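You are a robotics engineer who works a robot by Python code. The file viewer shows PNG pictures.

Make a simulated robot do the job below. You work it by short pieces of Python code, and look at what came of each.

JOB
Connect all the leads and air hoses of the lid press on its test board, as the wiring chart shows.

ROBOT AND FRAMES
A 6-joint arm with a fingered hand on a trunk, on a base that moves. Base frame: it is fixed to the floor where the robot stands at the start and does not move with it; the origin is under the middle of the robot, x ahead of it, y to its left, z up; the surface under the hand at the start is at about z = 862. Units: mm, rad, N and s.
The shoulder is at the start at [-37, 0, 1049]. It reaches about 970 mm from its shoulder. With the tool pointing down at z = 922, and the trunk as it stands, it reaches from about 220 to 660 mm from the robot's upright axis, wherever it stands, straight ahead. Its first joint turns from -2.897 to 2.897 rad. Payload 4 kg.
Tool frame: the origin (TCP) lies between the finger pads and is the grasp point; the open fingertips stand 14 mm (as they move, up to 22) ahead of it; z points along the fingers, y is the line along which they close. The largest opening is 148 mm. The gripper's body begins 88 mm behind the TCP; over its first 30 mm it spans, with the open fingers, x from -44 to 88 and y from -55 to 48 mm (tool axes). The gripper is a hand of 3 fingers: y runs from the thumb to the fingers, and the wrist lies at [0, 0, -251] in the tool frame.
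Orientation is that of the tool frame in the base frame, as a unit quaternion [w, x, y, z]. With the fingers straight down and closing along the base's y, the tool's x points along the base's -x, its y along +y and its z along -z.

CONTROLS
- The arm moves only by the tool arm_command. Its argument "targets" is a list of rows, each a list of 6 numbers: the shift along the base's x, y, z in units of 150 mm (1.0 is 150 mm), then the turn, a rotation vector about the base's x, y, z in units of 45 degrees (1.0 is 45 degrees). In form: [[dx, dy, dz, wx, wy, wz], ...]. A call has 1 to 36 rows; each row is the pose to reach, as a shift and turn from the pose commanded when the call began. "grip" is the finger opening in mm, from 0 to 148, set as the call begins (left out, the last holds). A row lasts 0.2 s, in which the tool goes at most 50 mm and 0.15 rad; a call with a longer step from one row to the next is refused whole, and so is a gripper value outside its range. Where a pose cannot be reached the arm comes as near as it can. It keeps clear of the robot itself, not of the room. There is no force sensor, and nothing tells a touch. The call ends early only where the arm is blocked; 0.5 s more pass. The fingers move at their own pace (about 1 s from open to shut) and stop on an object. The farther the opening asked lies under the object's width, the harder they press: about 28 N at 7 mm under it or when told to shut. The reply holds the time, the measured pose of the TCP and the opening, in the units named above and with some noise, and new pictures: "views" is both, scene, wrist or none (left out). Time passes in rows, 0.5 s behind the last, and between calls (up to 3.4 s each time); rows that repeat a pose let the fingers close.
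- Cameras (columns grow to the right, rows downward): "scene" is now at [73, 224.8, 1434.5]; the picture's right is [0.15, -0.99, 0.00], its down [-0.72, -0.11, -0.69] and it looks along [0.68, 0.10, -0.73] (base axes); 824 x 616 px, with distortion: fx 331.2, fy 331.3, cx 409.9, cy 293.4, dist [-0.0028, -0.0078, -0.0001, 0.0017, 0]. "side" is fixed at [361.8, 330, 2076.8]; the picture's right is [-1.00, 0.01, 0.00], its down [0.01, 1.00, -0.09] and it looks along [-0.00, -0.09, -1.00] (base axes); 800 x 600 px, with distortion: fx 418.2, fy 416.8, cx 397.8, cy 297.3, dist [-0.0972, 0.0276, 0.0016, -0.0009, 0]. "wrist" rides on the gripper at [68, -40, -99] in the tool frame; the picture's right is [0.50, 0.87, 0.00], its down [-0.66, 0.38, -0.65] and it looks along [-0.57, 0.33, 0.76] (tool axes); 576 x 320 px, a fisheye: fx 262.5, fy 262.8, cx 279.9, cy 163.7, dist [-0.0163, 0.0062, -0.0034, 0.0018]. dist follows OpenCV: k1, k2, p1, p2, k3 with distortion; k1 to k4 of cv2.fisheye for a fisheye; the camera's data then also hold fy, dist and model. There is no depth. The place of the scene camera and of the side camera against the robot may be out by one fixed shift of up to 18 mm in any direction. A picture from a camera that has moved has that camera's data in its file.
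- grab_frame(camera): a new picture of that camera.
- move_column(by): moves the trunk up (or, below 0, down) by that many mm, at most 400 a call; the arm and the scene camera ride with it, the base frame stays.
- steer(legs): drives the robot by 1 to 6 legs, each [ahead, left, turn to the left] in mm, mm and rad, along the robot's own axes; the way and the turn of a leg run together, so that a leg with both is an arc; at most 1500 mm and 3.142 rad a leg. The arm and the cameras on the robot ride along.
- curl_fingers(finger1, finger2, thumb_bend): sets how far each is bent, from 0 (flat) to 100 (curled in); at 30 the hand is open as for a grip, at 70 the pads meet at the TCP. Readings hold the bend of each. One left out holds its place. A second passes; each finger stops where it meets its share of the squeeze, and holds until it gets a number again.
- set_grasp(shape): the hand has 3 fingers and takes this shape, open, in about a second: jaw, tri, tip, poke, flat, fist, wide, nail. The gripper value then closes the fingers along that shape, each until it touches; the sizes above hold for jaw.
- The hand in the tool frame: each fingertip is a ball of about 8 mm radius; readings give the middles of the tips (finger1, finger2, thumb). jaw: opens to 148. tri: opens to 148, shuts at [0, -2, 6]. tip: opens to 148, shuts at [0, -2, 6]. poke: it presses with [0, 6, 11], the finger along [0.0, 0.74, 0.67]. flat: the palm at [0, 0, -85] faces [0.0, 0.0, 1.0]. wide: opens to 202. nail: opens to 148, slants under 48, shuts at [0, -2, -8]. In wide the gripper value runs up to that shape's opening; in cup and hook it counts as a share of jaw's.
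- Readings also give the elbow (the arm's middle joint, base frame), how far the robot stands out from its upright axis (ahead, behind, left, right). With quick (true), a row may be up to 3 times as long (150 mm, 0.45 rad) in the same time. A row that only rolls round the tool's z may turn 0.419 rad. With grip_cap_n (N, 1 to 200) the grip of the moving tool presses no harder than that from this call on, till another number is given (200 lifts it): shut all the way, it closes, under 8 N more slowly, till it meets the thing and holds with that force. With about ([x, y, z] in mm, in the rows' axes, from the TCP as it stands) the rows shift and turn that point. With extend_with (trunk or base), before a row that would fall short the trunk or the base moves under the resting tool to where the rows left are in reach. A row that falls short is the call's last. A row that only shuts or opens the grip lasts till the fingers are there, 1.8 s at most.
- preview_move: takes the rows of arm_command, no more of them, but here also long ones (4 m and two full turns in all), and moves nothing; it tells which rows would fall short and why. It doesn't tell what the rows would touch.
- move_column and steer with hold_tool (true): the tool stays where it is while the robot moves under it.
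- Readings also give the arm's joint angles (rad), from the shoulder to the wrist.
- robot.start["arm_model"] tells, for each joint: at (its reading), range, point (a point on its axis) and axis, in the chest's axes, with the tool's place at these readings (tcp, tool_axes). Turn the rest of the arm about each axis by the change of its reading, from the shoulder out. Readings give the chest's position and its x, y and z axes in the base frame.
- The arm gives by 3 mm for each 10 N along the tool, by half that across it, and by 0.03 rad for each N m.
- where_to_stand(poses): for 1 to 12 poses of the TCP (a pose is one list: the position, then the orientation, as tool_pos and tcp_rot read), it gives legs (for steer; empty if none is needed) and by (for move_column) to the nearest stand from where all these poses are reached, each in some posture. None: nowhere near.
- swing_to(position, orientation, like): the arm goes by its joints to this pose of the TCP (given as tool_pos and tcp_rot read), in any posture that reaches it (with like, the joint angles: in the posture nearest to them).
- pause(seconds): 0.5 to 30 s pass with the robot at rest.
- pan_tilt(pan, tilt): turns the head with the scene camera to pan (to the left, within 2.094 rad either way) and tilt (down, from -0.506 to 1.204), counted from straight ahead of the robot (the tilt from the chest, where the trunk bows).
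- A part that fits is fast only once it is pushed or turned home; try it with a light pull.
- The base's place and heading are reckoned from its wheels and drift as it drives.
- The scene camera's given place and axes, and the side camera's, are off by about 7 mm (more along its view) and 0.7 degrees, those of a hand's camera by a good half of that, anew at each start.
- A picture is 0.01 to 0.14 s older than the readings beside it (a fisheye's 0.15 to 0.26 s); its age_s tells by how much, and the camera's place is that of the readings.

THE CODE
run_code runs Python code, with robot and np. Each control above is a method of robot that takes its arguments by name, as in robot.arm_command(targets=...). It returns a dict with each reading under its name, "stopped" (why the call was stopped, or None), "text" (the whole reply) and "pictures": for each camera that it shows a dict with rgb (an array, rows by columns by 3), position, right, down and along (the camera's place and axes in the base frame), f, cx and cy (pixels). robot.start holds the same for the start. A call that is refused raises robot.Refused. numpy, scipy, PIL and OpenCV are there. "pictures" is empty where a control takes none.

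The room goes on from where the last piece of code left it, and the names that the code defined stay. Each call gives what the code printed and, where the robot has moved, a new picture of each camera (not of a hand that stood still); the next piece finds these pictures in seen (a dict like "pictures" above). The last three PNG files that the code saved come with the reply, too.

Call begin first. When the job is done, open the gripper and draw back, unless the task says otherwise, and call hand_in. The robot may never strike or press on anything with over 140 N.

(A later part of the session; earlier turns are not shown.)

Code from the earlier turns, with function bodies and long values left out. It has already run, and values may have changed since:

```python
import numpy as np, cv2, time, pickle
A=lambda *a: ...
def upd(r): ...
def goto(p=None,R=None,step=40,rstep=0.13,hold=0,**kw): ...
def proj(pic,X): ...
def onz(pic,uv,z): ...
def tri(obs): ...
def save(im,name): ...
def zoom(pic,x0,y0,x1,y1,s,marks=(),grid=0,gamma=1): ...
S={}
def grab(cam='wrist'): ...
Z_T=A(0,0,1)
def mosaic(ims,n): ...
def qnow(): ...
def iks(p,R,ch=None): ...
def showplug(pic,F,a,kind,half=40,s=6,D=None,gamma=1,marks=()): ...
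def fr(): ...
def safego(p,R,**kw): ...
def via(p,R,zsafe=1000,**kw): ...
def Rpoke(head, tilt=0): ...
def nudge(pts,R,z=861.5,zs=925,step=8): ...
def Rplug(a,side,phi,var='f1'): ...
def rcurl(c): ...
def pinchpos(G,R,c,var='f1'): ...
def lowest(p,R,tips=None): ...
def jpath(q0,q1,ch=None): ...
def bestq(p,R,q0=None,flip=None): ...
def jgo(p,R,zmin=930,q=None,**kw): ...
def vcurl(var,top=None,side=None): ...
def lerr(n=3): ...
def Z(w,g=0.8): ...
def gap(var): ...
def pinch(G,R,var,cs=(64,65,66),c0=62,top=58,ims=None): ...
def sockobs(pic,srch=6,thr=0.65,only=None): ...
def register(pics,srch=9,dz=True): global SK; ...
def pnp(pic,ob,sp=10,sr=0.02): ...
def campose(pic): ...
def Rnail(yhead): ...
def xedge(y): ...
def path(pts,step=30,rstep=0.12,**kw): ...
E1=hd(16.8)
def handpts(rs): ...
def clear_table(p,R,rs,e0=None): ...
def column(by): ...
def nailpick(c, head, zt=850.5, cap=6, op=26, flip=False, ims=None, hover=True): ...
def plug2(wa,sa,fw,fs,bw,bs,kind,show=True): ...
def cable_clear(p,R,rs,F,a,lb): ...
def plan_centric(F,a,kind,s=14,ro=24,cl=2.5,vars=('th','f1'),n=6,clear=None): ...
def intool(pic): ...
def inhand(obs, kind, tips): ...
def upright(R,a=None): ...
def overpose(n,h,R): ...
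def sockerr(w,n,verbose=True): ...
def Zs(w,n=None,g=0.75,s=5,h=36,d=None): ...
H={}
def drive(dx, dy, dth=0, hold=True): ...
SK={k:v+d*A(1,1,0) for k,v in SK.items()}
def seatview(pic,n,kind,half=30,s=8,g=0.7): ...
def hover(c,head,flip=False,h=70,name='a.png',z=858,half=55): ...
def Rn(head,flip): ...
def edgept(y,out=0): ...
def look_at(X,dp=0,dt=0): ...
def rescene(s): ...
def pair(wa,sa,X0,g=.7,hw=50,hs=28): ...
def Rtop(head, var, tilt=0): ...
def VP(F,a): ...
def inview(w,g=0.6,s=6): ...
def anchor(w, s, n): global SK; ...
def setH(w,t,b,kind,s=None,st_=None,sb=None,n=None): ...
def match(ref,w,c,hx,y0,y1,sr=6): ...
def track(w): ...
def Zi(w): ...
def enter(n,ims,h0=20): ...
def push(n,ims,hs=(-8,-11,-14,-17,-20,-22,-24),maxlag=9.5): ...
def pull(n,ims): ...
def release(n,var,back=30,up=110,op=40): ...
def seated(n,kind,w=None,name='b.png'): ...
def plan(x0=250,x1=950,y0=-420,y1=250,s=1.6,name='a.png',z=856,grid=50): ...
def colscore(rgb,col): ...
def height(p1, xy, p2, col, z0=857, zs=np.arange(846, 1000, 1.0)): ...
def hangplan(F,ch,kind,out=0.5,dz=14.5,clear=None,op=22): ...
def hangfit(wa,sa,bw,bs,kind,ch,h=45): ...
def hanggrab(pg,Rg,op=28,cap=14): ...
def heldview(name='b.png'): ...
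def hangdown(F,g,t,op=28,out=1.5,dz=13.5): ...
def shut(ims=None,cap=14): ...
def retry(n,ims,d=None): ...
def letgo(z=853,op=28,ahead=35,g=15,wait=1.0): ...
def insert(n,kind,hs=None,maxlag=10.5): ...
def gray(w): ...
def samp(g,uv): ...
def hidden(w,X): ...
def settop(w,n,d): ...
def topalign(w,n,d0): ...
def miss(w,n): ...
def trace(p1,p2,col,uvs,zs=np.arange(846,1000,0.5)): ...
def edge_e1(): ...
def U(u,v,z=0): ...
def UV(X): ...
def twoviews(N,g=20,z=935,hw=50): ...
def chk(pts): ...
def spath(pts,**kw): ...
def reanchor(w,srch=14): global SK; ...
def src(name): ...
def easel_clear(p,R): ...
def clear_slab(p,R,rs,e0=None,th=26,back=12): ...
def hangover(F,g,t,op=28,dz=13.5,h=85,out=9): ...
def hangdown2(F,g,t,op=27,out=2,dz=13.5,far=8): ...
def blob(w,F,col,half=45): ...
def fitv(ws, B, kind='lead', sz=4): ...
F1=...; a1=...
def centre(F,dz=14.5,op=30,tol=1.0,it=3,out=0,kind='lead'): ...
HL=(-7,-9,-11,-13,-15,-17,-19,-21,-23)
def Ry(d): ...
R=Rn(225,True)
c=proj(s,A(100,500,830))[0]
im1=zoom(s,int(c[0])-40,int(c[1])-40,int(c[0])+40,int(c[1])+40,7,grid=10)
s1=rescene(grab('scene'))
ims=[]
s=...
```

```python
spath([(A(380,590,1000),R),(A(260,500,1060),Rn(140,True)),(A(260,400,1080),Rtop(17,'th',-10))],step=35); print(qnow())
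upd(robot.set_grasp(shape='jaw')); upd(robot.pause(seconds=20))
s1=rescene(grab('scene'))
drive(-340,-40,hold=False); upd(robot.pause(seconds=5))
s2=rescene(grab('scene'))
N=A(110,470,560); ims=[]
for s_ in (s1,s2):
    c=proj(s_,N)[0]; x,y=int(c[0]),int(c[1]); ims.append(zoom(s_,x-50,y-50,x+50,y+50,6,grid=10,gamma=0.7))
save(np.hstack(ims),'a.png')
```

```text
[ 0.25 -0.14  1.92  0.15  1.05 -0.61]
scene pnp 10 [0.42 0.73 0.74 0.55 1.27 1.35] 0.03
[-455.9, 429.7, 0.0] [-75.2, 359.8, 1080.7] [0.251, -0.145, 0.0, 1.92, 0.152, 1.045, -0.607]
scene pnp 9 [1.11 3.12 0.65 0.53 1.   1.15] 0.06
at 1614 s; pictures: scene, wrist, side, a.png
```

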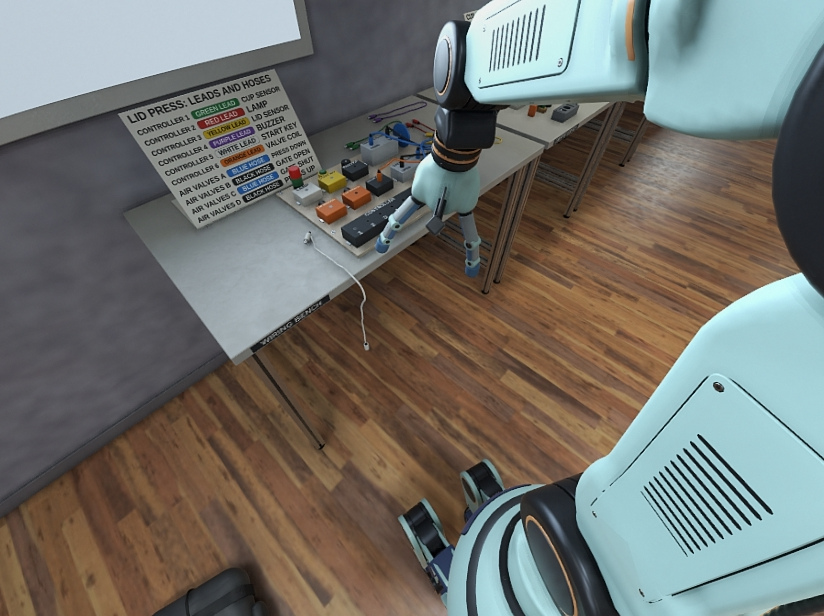

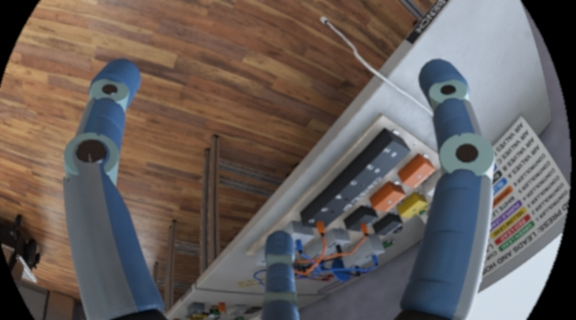

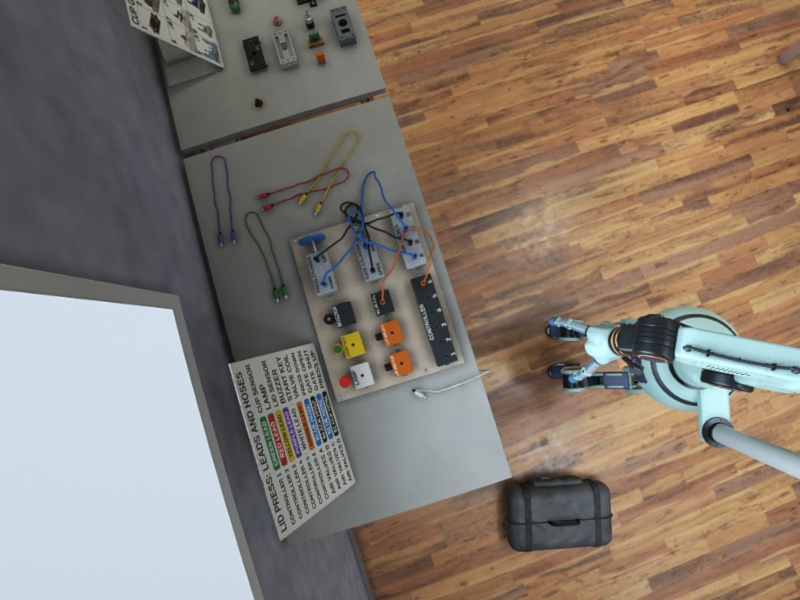

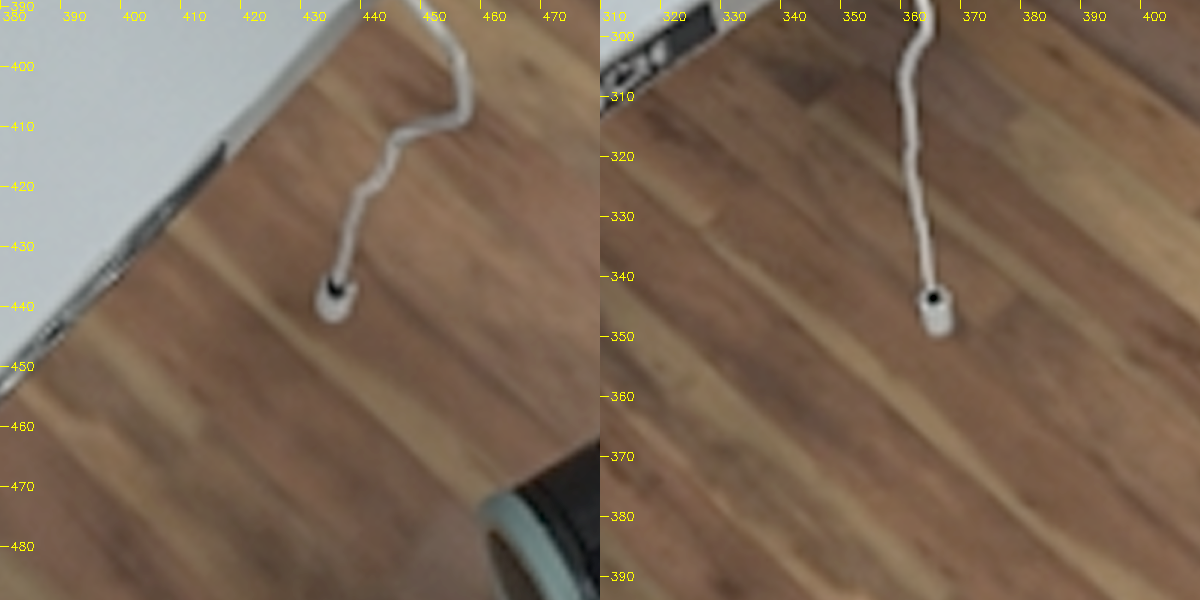

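```python
code='''
def lowlook(B,g=20,t=-24,col=True):
    Rg=Rtop(g,'th',t); F=B-A(0,0,25); pg=F+A(0,0,14.5)-Rg@(6*Z_T)
    print('uv',UV(B),'clear',round(clear_slab(pg,Rg,[21]*3,back=200),1))
    u=UV(B)[0]; top=pg-(u+110)*E1; top[2]=max(900,pg[2]+100)
    spath([(top,Rg)],step=35)
    if col:
        by=max(S['r']['trunk travel left (down, up)'][0]+3,min(0,pg[2]-790))
        if by<-30: column(by)
    print([np.round(sorted(iks(pg+A(0,0,h)-o*E1,Rg),key=lambda q:abs(q[3]))[0],2) for h,o in ((0,0),(25,55))])
    spath([(pg-(max(u,0)+85)*E1+A(0,0,80),Rg),(pg-55*E1+A(0,0,25),Rg)],step=25,grip=90); goto(hold=3)
    w=grab(); c=proj(w,F+A(0,0,12))[0]; x,y=int(c[0]),int(c[1])
    save(zoom(w,x-60,y-60,x+60,y+60,6,grid=10,gamma=0.7,marks=[proj(w,B)[0]]),'a.png'); return w
def lowgrab(w,bpx,z,dz=14.5):
    Rg=S['cR'].copy(); F,a,sc=fitv([w],onz(w,bpx,z)); print(F,round(sc))
    for o in (30,12):
        safego(F+A(0,0,dz)-Rg@(6*Z_T)-o*E1,Rg,grip=60,step=8,hold=3); w=grab(); F,a,sc=fitv([w],F+A(0,0,25),sz=5); print(F,round(sc))
    F,e_=centre(F,dz,it=2); print(e_)
    if e_<1.8:
        goto(grip=26,hold=3); r_=shut([Z(grab(),0.6)]); print('r',r_)
    return F
'''
open('lib18.py','a').write(code); exec(code)
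B,res=tri([(s1,(435.8,438)),(s2,(365.6,344.3))]); print(B,res)
w=lowlook(B)
```

```text
[108.34 455.19 550.72] [0.88 0.88]
uv [ -2.4 404.4 550.7] clear 55.5
[-496.8, 428.1, 861.2] [-3.0, 313.0]
[array([ 0.02,  0.59,  1.89,  1.44,  0.15, -1.77]), array([ 0.06,  0.47,  2.08, -1.32, -0.18,  0.95])]
at 1623 s; pictures: scene, wrist, side, a.png
```

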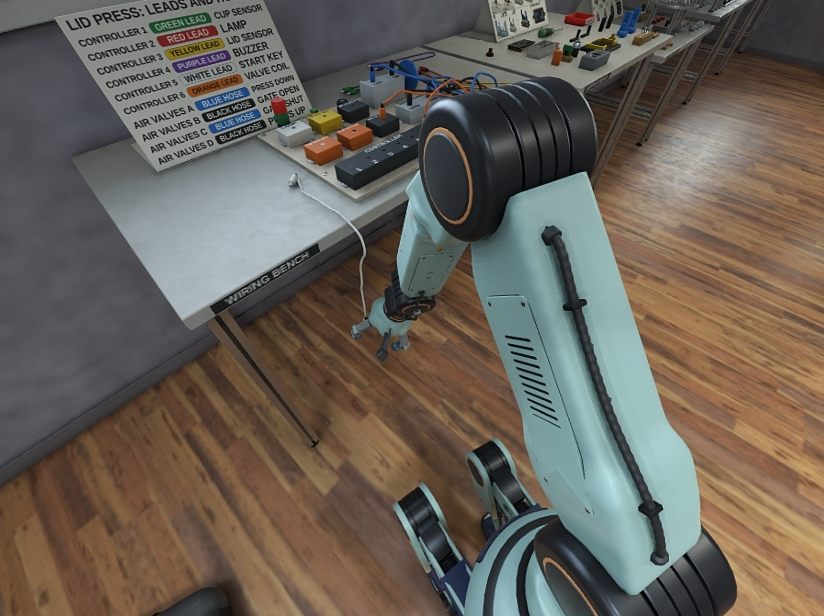

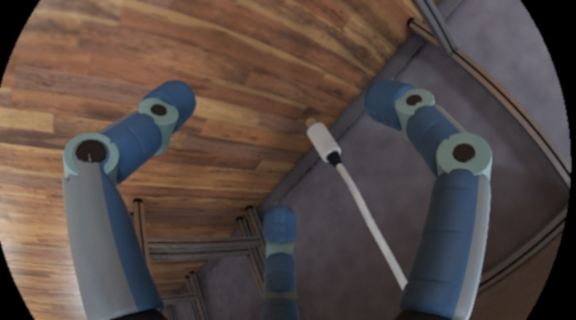

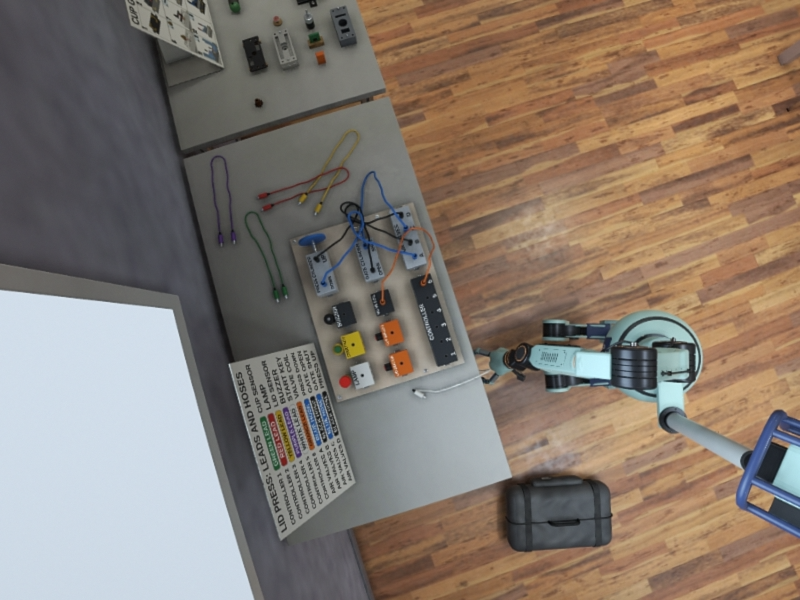

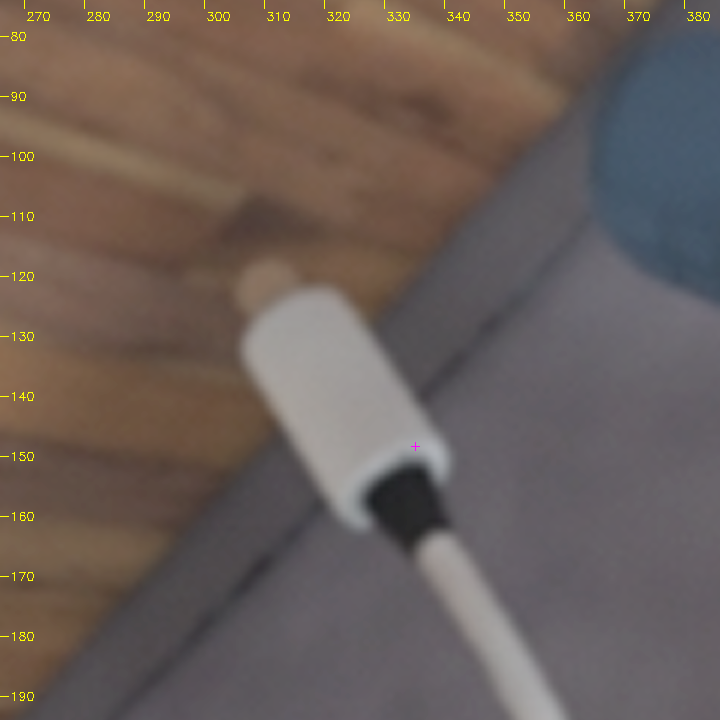

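```python
print(qnow()); F=lowgrab(w,(331.5,155.5),551); print(qnow())
```

```text
[ 0.06  0.47  2.09  1.87  0.18 -2.24]
[108.64 450.66 528.07] 45
[108.87 451.56 528.15] 39
[110.01 451.26 527.05] 42
[111.37 450.14 527.32] 41 tool [0.39 1.19 5.66]
[114.19 453.05 527.6 ] 39 tool [0.33 3.02 7.83]
3.543854144317735
[ 0.03  0.59  1.88  1.42  0.16 -1.76]
at 1629 s; pictures: scene, wrist, side, a.png
```

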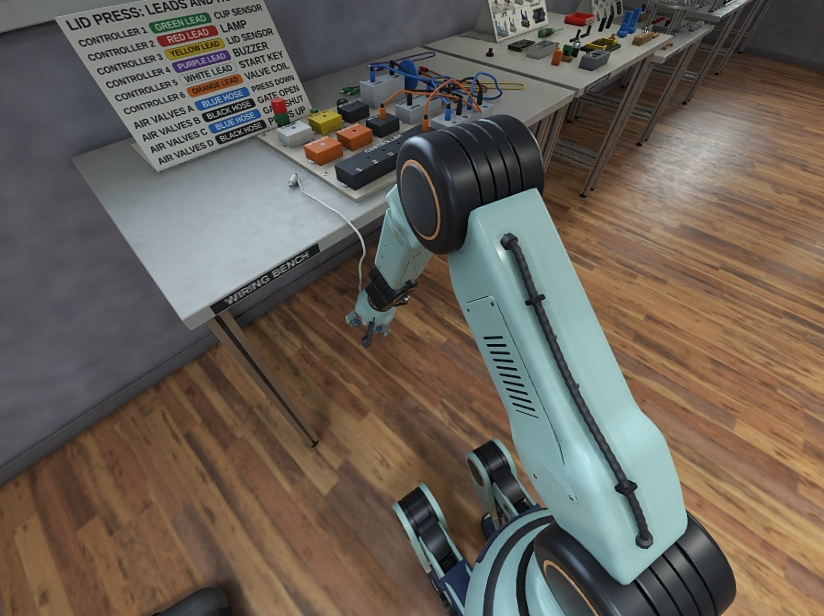

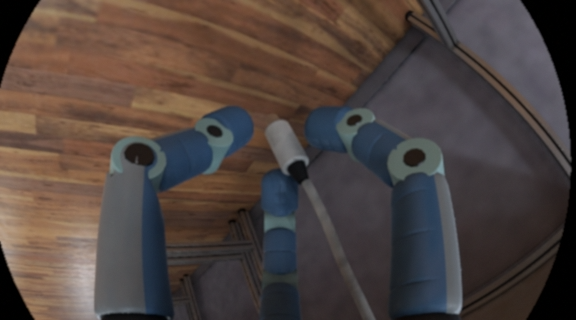

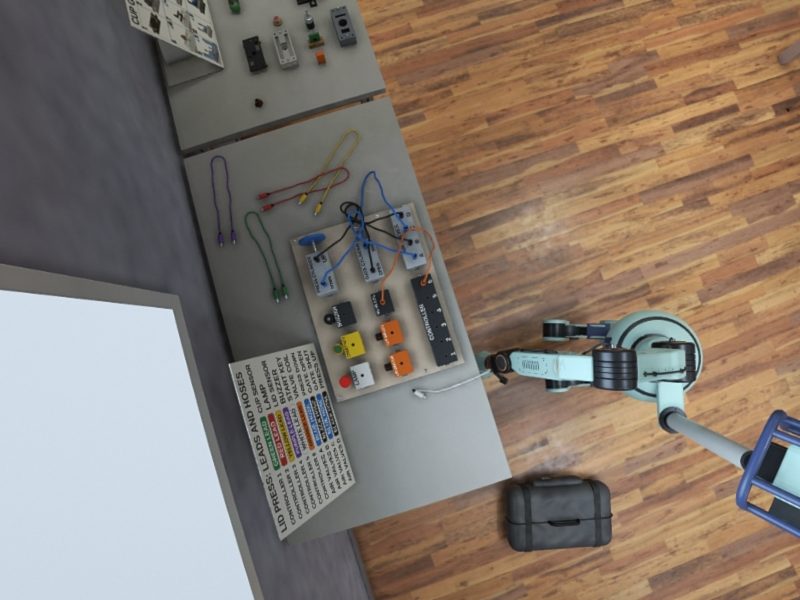

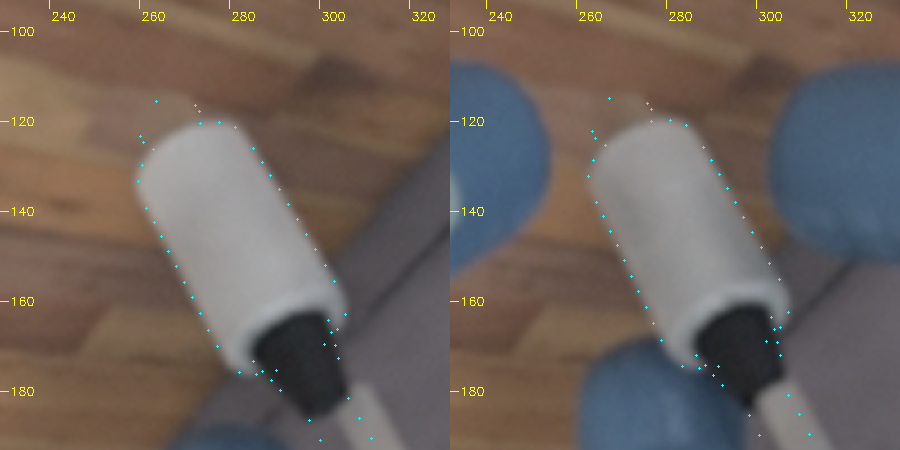

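```python
Rg=Rtop(20,'th',-28); G=S['cp']+S['cR']@(6*Z_T)
safego(G-Rg@(6*Z_T),Rg,step=4,hold=8)
for i in range(4):
    goto(hold=1); w=grab(); F1,a1,sc=fitv([w],F+A(0,0,25),sz=6); print(F1,round(sc),'tool',S['R'].T@(F1+A(0,0,14.5)-S['p']))
save(showplug(w,F1,a1,'lead',half=50,s=5,gamma=0.7),'a.png')
```

```text
path not ok True 0.6323358349831234 0.5676787021666547 [ 0.04  0.59  1.93  1.98  0.2  -2.33]
Traceback (most recent call last):
  File "code244", line 2, in <module>
    safego(G-Rg@(6*Z_T),Rg,step=4,hold=8)
    ~~~~~~^^^^^^^^^^^^^^^^^^^^^^^^^^^^^^^
  File "code16", line 11, in safego
    if not ok or m<0.03 or dq>0.5: print('path not ok',ok,m,dq,qs[-1]); raise Stop()
                                                                        ^^^^^^^^^^^^
Stop
at 1629 s; pictures: none, as the robot has not moved
```

```python
for t in (-25.3,-26.6,-28):
    Rg=Rtop(20,'th',t); safego(G-Rg@(6*Z_T),Rg,step=4,hold=2)
goto(hold=10)
for i in range(4):
    goto(hold=1); w=grab(); F1,a1,sc=fitv([w],F+A(0,0,25),sz=6); print(F1,round(sc),'tool',S['R'].T@(F1+A(0,0,14.5)-S['p']))
save(showplug(w,F1,a1,'lead',half=50,s=5,gamma=0.7),'a.png')
```

```text
[110.62 451.82 526.66] 40 tool [ 0.51 -0.72  6.57]
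[110.48 451.87 526.81] 39 tool [ 0.61 -0.75  6.39]
[110.46 451.87 526.73] 40 tool [ 0.61 -0.8   6.45]
[110.65 451.85 526.67] 41 tool [ 0.53 -0.68  6.58]
at 1636 s; pictures: scene, wrist, side, a.png
```

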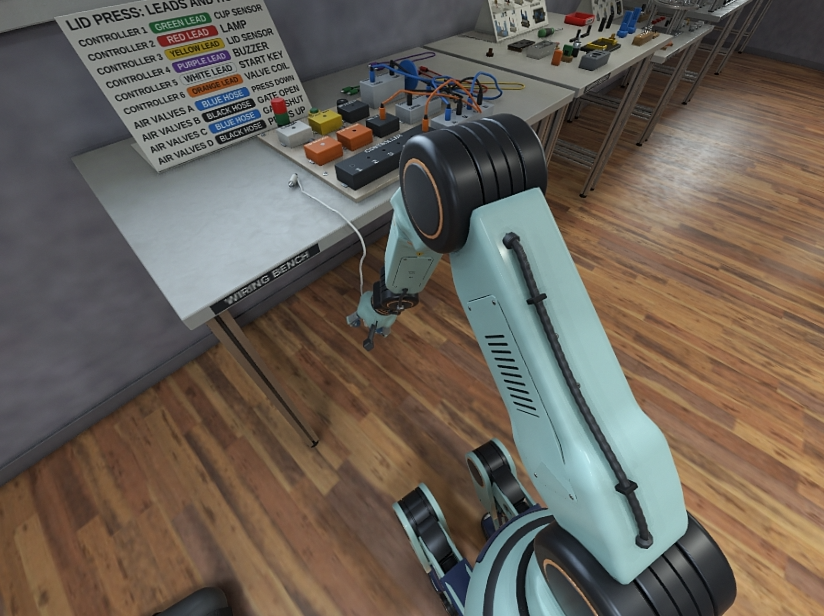

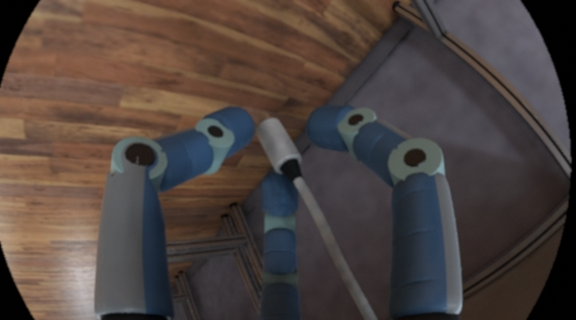

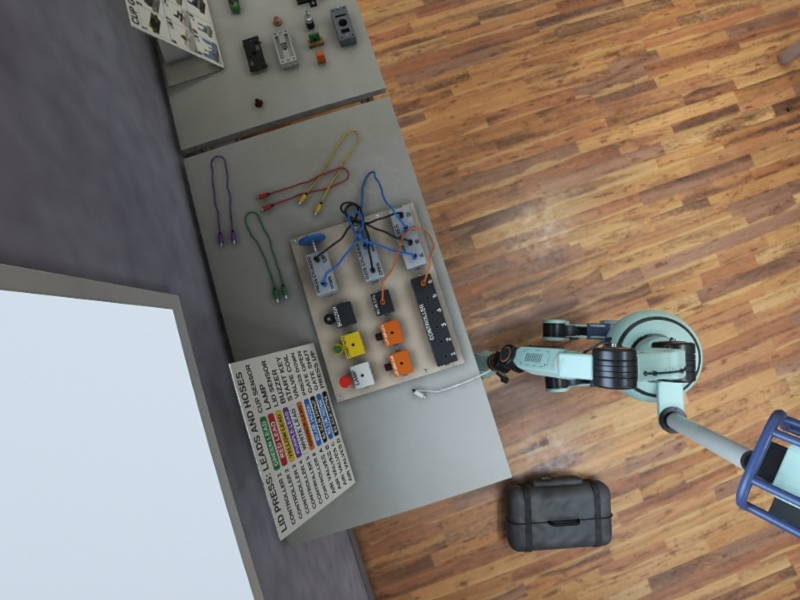

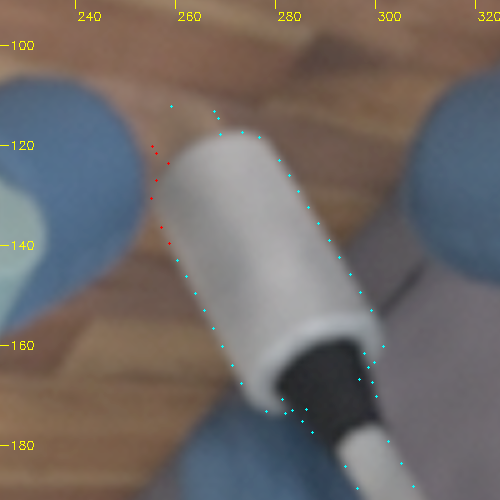

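```python
r_=shut([Z(grab(),0.6)]); print(r_,qnow())
```

```text
r [11.87 13.22 13.1 ] z [5.6 5.8 4.5] bend [67.0, 67.0, 67.0] world z [545.13 545.3  537.19]
r [11.92 12.85 12.2 ] z [4.8 5.8 4.3] bend [68.0, 67.0, 67.0] world z [545.88 544.78 537.79]
12.321800000000001 [ 0.04  0.59  1.93  1.97  0.2  -2.32]
at 1639 s; pictures: scene, wrist, side, b.png
```

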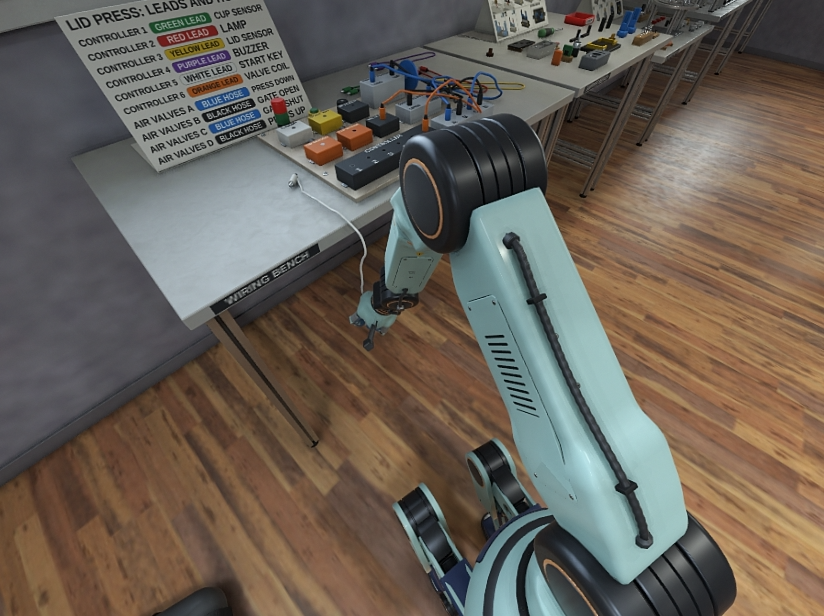

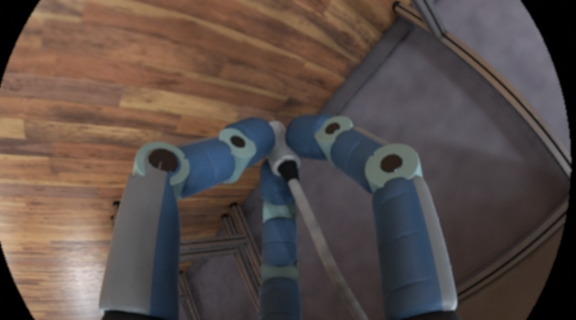

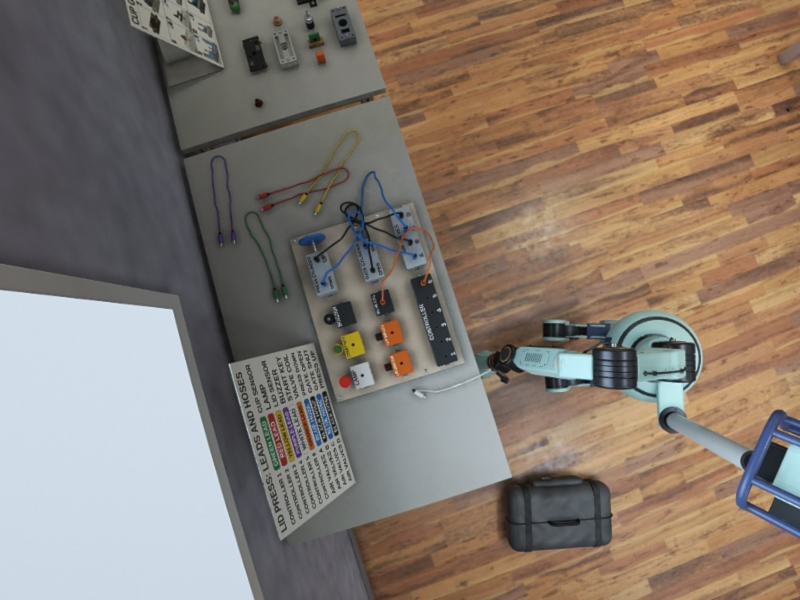

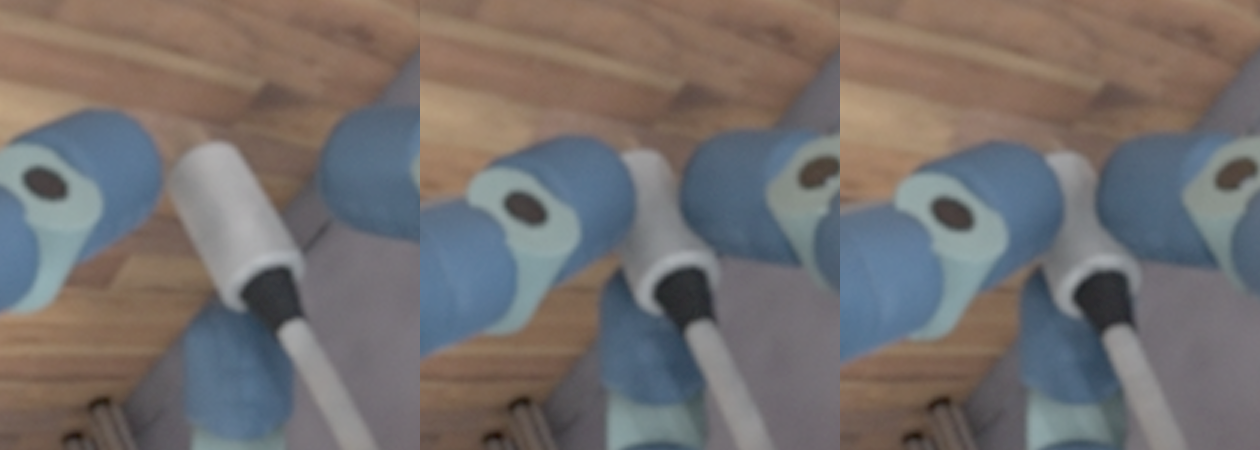

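```python
v0=UV(S['cp'])[1]
for t in (-26,-24,-22): safego(S['cp']+A(0,0,8)-4*E1,Rtop(20,'th',t),step=8)
spath([(U(-50,v0,620),Rtop(20,'th',-16)),(U(-100,v0,740),Rtop(20,'th',-12)),(U(-110,v0,880),Rtop(20,'th',-12)),(U(-70,v0,1000),Rtop(20,'th',-12))],step=14)
column(S['r']['trunk travel left (down, up)'][1]-118)
spath([(U(0,v0,1120),Rtop(20,'th',-15))],step=20)
drive(200,0)
spath([(U(90,v0+10,1280),Rtop(20,'th',-22)),(U(100,v0+10,1375),Rtop(20,'th',-25))],step=14); goto(hold=3); fr(); save(Z(grab(),0.6),'a.png')
```

```text
[-522.3, 429.2, 1052.5] [-198.0, 118.0]
[-254.7, 425.8, 0.004] [112.5, 453.2, 1120.8] [-0.009, -0.279, 0.0, 1.953, 0.094, 1.038, -0.375]
r [11.47 12.85 11.1 ] z [6.2 5.8 5.3] bend [68.0, 68.0, 67.0] world z [1372.44 1372.99 1366.41]
at 1665 s; pictures: scene, wrist, side, a.png
```

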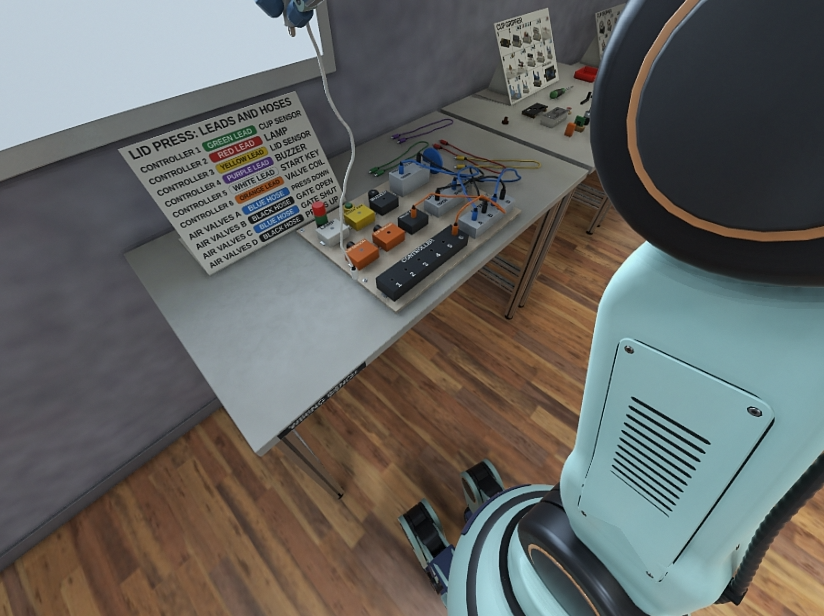

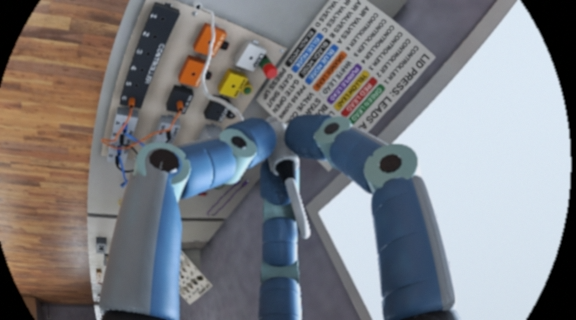

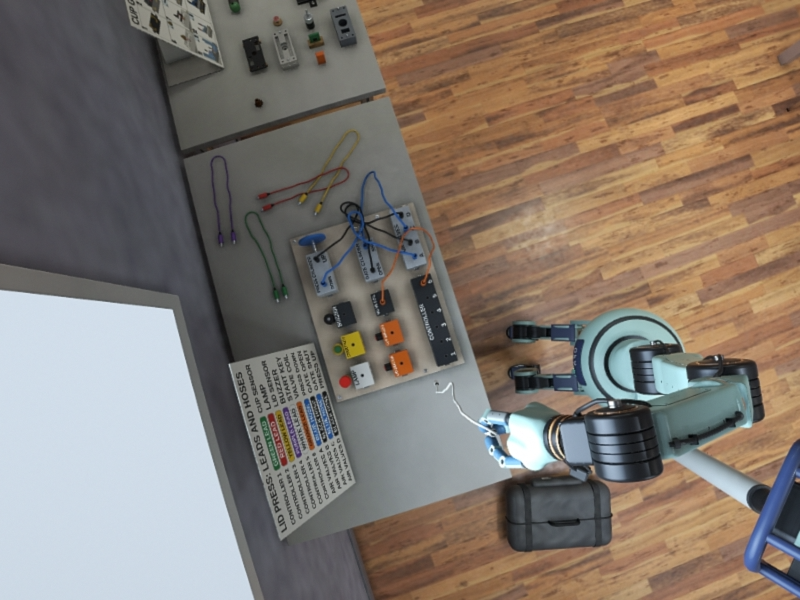

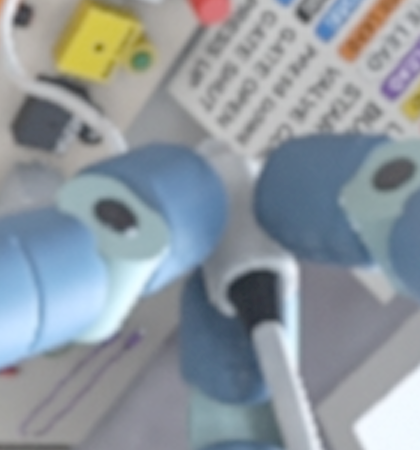

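```python
R=S['cR'].copy()
spath([(A(30,440,1375),R)],step=14)
drive(58,-185,hold=False); print(UV(S['p']))
spath([(U(-60,215,1250),R),(U(-45,215,1130),Rtop(17,'th',-15)),(U(-25,215,1130),Rtop(-60,'th',-12)),(U(0,215,1120),Rtop(-140,'th',-12)),(U(130,210,1070),Rtop(-145,'th',-12))],step=18)
print(qnow())
drive(150,70)
n='KEY'
spath([(U(240,205,1030),Rtop(-120,'th',-12))],step=16); goto(hold=3); print(qnow()); fr()
w=grab(); s=rescene(grab('scene'))
ims=[]
for p_ in (w,s):
    c=proj(p_,U(365,204,900))[0]; x,y=int(c[0]),int(c[1]); ims.append(zoom(p_,x-40,y-40,x+40,y+40,7,grid=10,gamma=0.8))
save(np.hstack(ims),'a.png')
```

```text
[-198.3, 246.6, 0.008] [89.3, 256.8, 1375.6] [0.195, -0.463, 0.0, 1.401, 0.248, 1.641, -0.464]
[ -78.   220.  1375.6]
[-0.18  0.38  1.22 -0.12  1.56  2.72]
[-46.0, 313.4, -0.003] [289.7, 305.5, 1067.9] [-0.063, -0.052, 0.0, 1.845, -0.126, 1.349, 2.63]
[-0.15  0.22  1.58 -0.2   1.3   2.31]
r [11.01 12.85 11.1 ] z [6.2 5.8 5.3] bend [68.0, 67.0, 67.0] world z [1025.1  1025.52 1022.59]
scene pnp 8 [ 0.73  1.99 -1.76  0.16  1.38  0.79] 0.04
at 1693 s; pictures: scene, wrist, side, a.png
```

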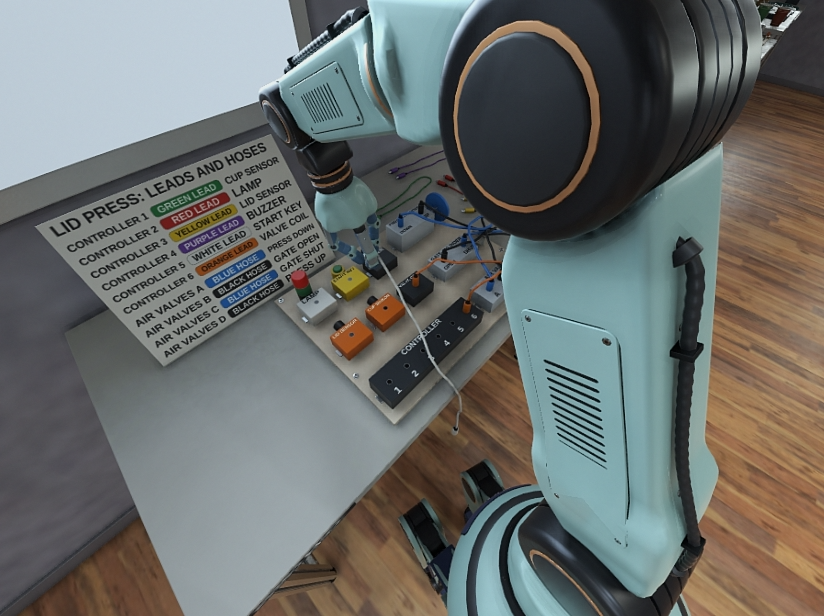

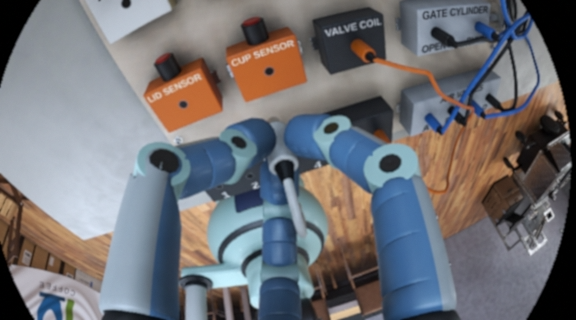

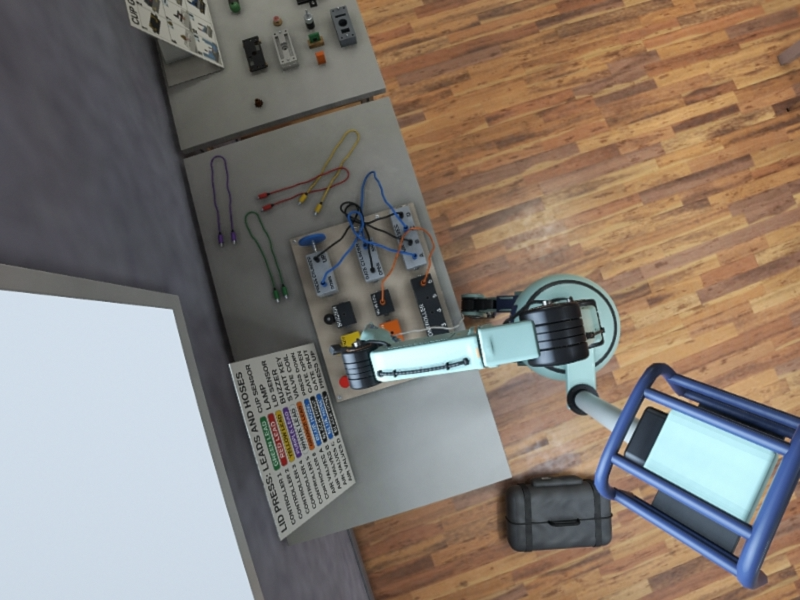

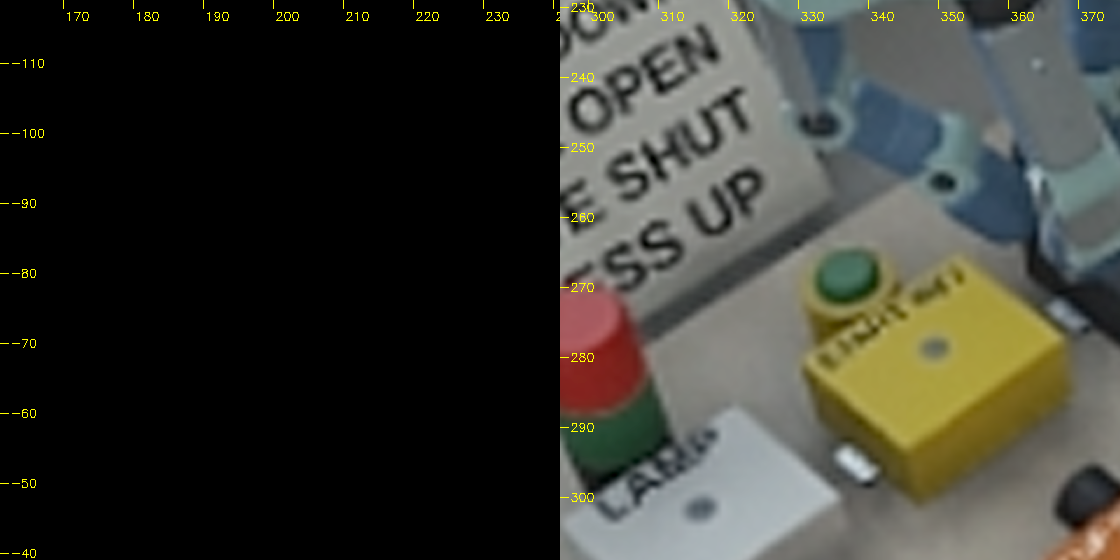

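```python
for z in (890,895,900,905,910): print(z,UV(onz(s,(337,267.5),z)))
spath([(SK[n]+A(0,0,85),Rtop(-95,'th',-12))],step=14); goto(hold=3); print(qnow())
w,s=heldview('a.png')
```

```text
890 [376.9 195.2 890. ]
895 [372.5 197.7 895. ]
900 [368.1 200.2 900. ]
905 [363.7 202.7 905. ]
910 [359.2 205.2 910. ]
[-0.17  0.45  1.36 -0.25  1.22  1.93]
scene pnp 8 [ 1.03  1.73 -1.78  0.    1.28  0.99] 0.03
at 1700 s; pictures: scene, wrist, side, a.png
```

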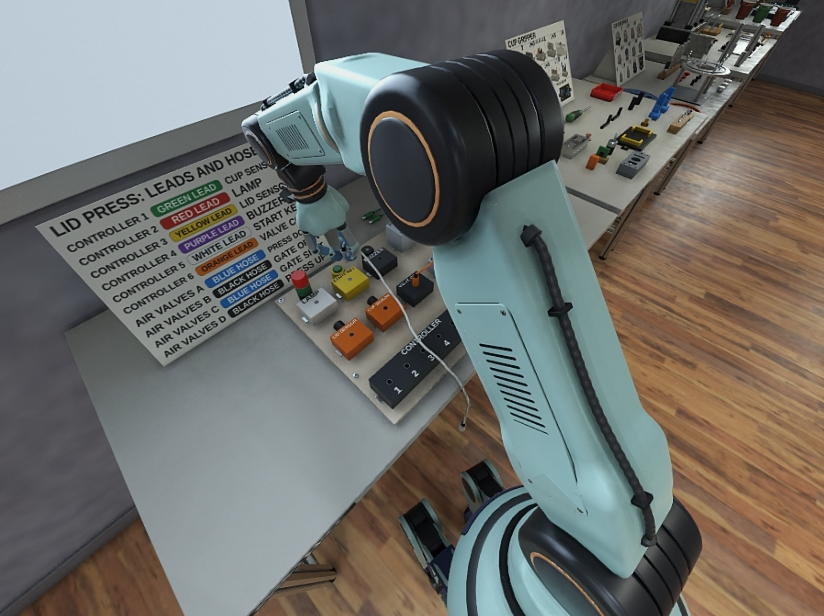

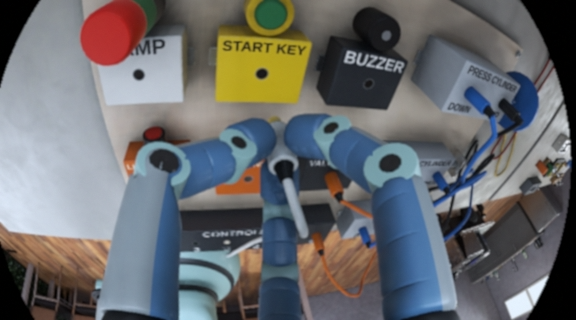

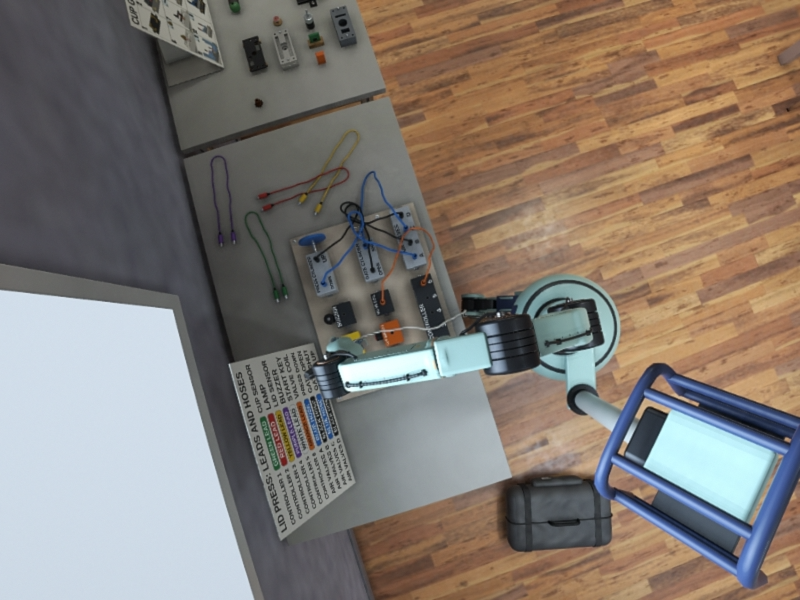

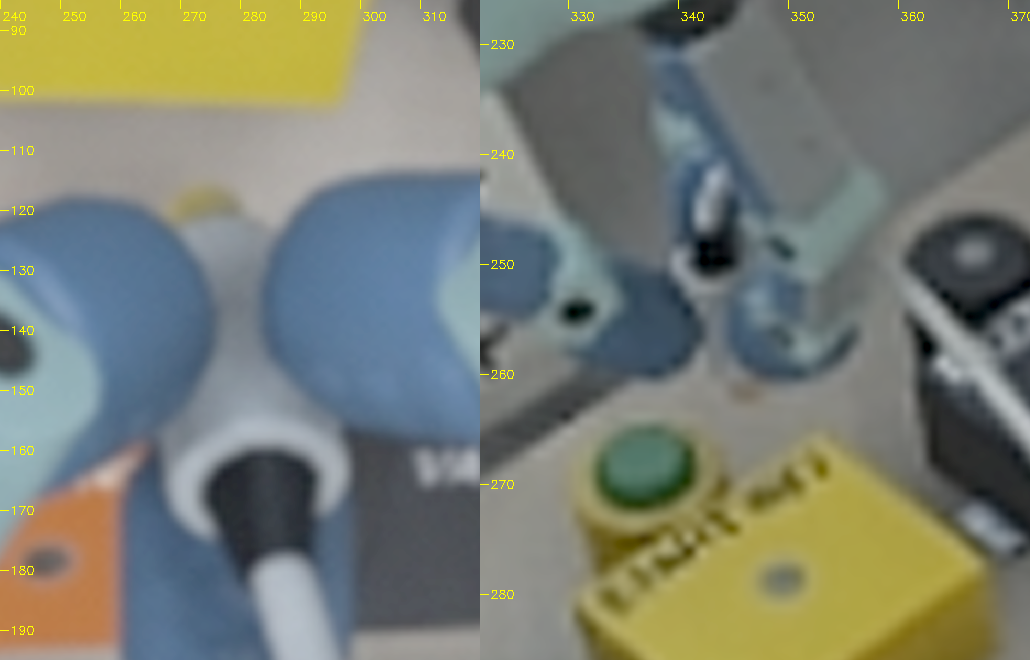

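```python
reanchor(w); H.pop('top',None); H.pop('d',None)
setH(w,(274.3,122.7),(282.7,165.3),'lead',s,(346,260.6),(343,250),n)
safego(SK[n]+A(0,0,75),Rtop(-111,'th',-11),step=15,hold=2)
Ri=upright(S['cR']); pf=overpose(n,-14,Ri); btn=SK[n]+34.5*E1+A(0,0,15)
for rs in (12,23):
    P,Rr=handpts([rs]*3); X=pf+P@Ri.T; dh=np.hypot(*(X-btn)[:,:2].T)-10; dz=X[:,2]-btn[2]
    print('button clearance',round((np.hypot(np.maximum(dh,0),np.maximum(dz,0))-Rr).min(),1),'easel',round(easel_clear(pf,Ri)))
ims=[]; H.pop('z0',None); ok=enter(n,ims); print(ok); save(mosaic(ims,len(ims)),'a.png')
```

```text
reanchor ['C3', 'CUP', 'LAMP', 'KEY', 'BUZZ'] [ 3.03 -2.2   0.  ]
scene pnp 8 [ 1.6  -0.3   0.24  0.25  1.46  0.88] 0.04
tip [-0.16 -3.33 28.86] back [-1.07  1.92 -3.49] axis [ 0.03 -0.16  0.99] tilt 9.3 cost 2.7 sd [0.53 0.39 0.8 ]
button clearance 6.9 easel 72
button clearance 7.3 easel 72
track [0.   0.25] 0.94 [-0.25  0.  ] 0.99
miss [ -1.69   0.09 -19.11]
track [-0.25  0.  ] 0.96 [-0.25  0.  ] 0.99
miss [  0.32  -1.08 -11.9 ]
miss [ 0.37 -0.19 -5.22]
at -5: miss [-0.16 -0.57  3.32] lag 1.6 back moved [0.  0.5] 0.99
True
at 1709 s; pictures: scene, wrist, side, a.png
```

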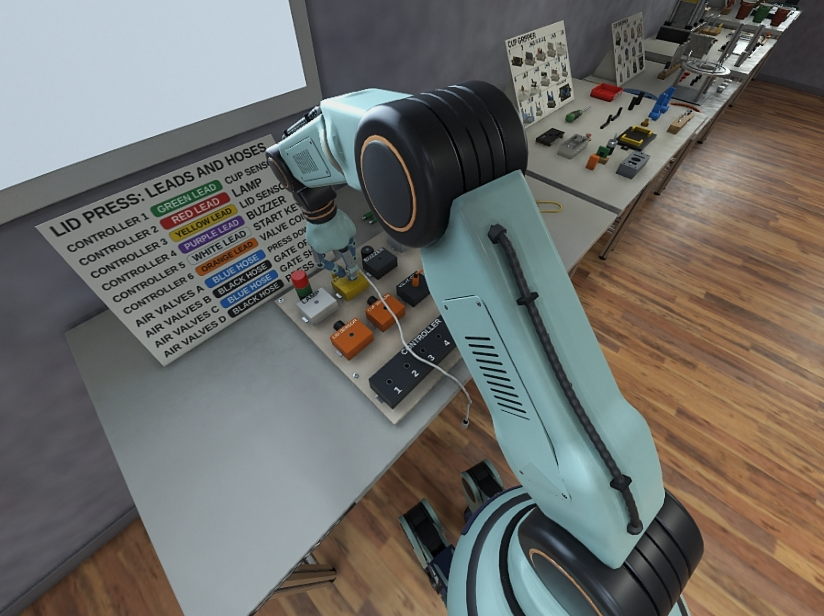

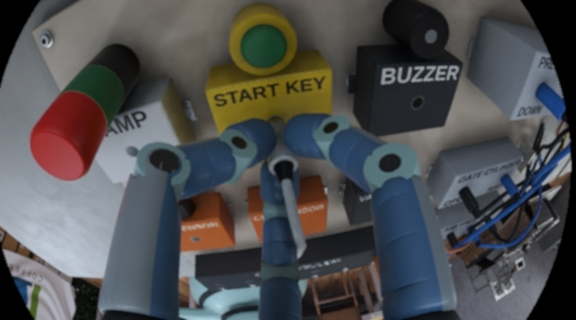

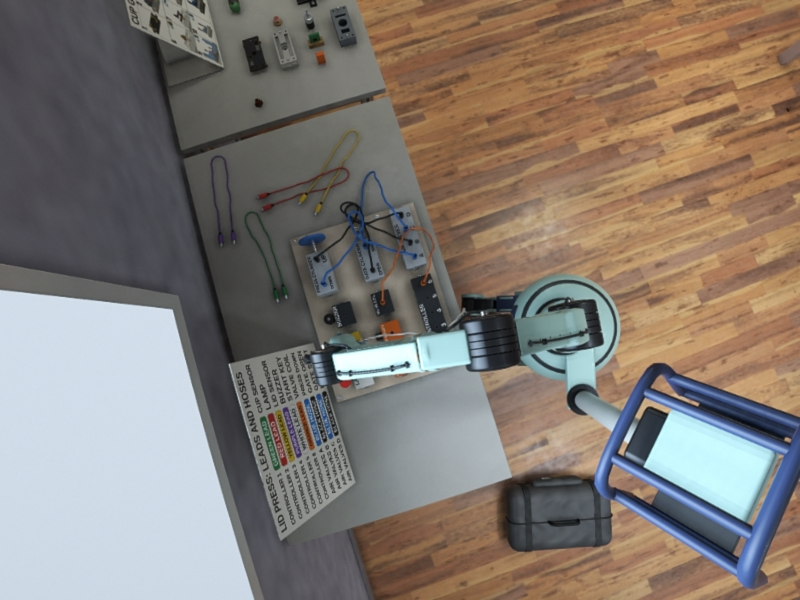

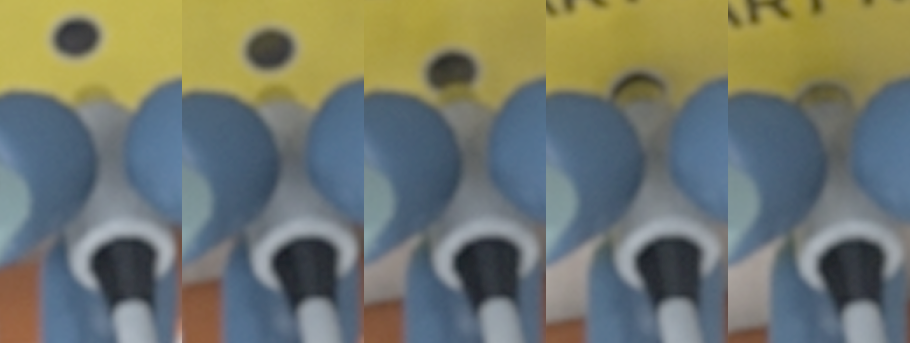

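```python
ims=[]; push(n,ims,hs=HL,maxlag=8.5); fr(); pull(n,ims); save(mosaic(ims,len(ims)),'a.png')
```

```text
-7 lag 2.7 hand depth 4.2 slip [0.   0.75] 0.99
-9 lag 1.2 hand depth 6.9 slip [0.   1.25] 0.99
-11 lag 2.5 hand depth 7.8 slip [0.5  1.25] 0.99
-13 lag 5.8 hand depth 7.3 slip [0.75 2.25] 0.98
-15 lag 2.9 hand depth 11.6 slip [0.75 2.  ] 0.98
-17 lag 4.1 hand depth 12.6 slip [0.75 2.25] 0.98
-19 lag 5.8 hand depth 13.0 slip [0.75 2.5 ] 0.98
-21 lag 7.3 hand depth 13.4 slip [1.25 2.5 ] 0.98
-23 lag 9.1 hand depth 13.6 slip [1.25 3.  ] 0.98
r [11.42 13.21 10.1 ] z [5.4 6.4 4.3] bend [68.0, 67.0, 67.0] world z [906.59 906.32 905.45]
pull 0.5 lag 0.6 hand depth 12.3
pull 3.0 lag -1.4 hand depth 11.8
pull 0.5 lag 0.8 hand depth 12.1
at 1718 s; pictures: scene, wrist, side, a.png
```

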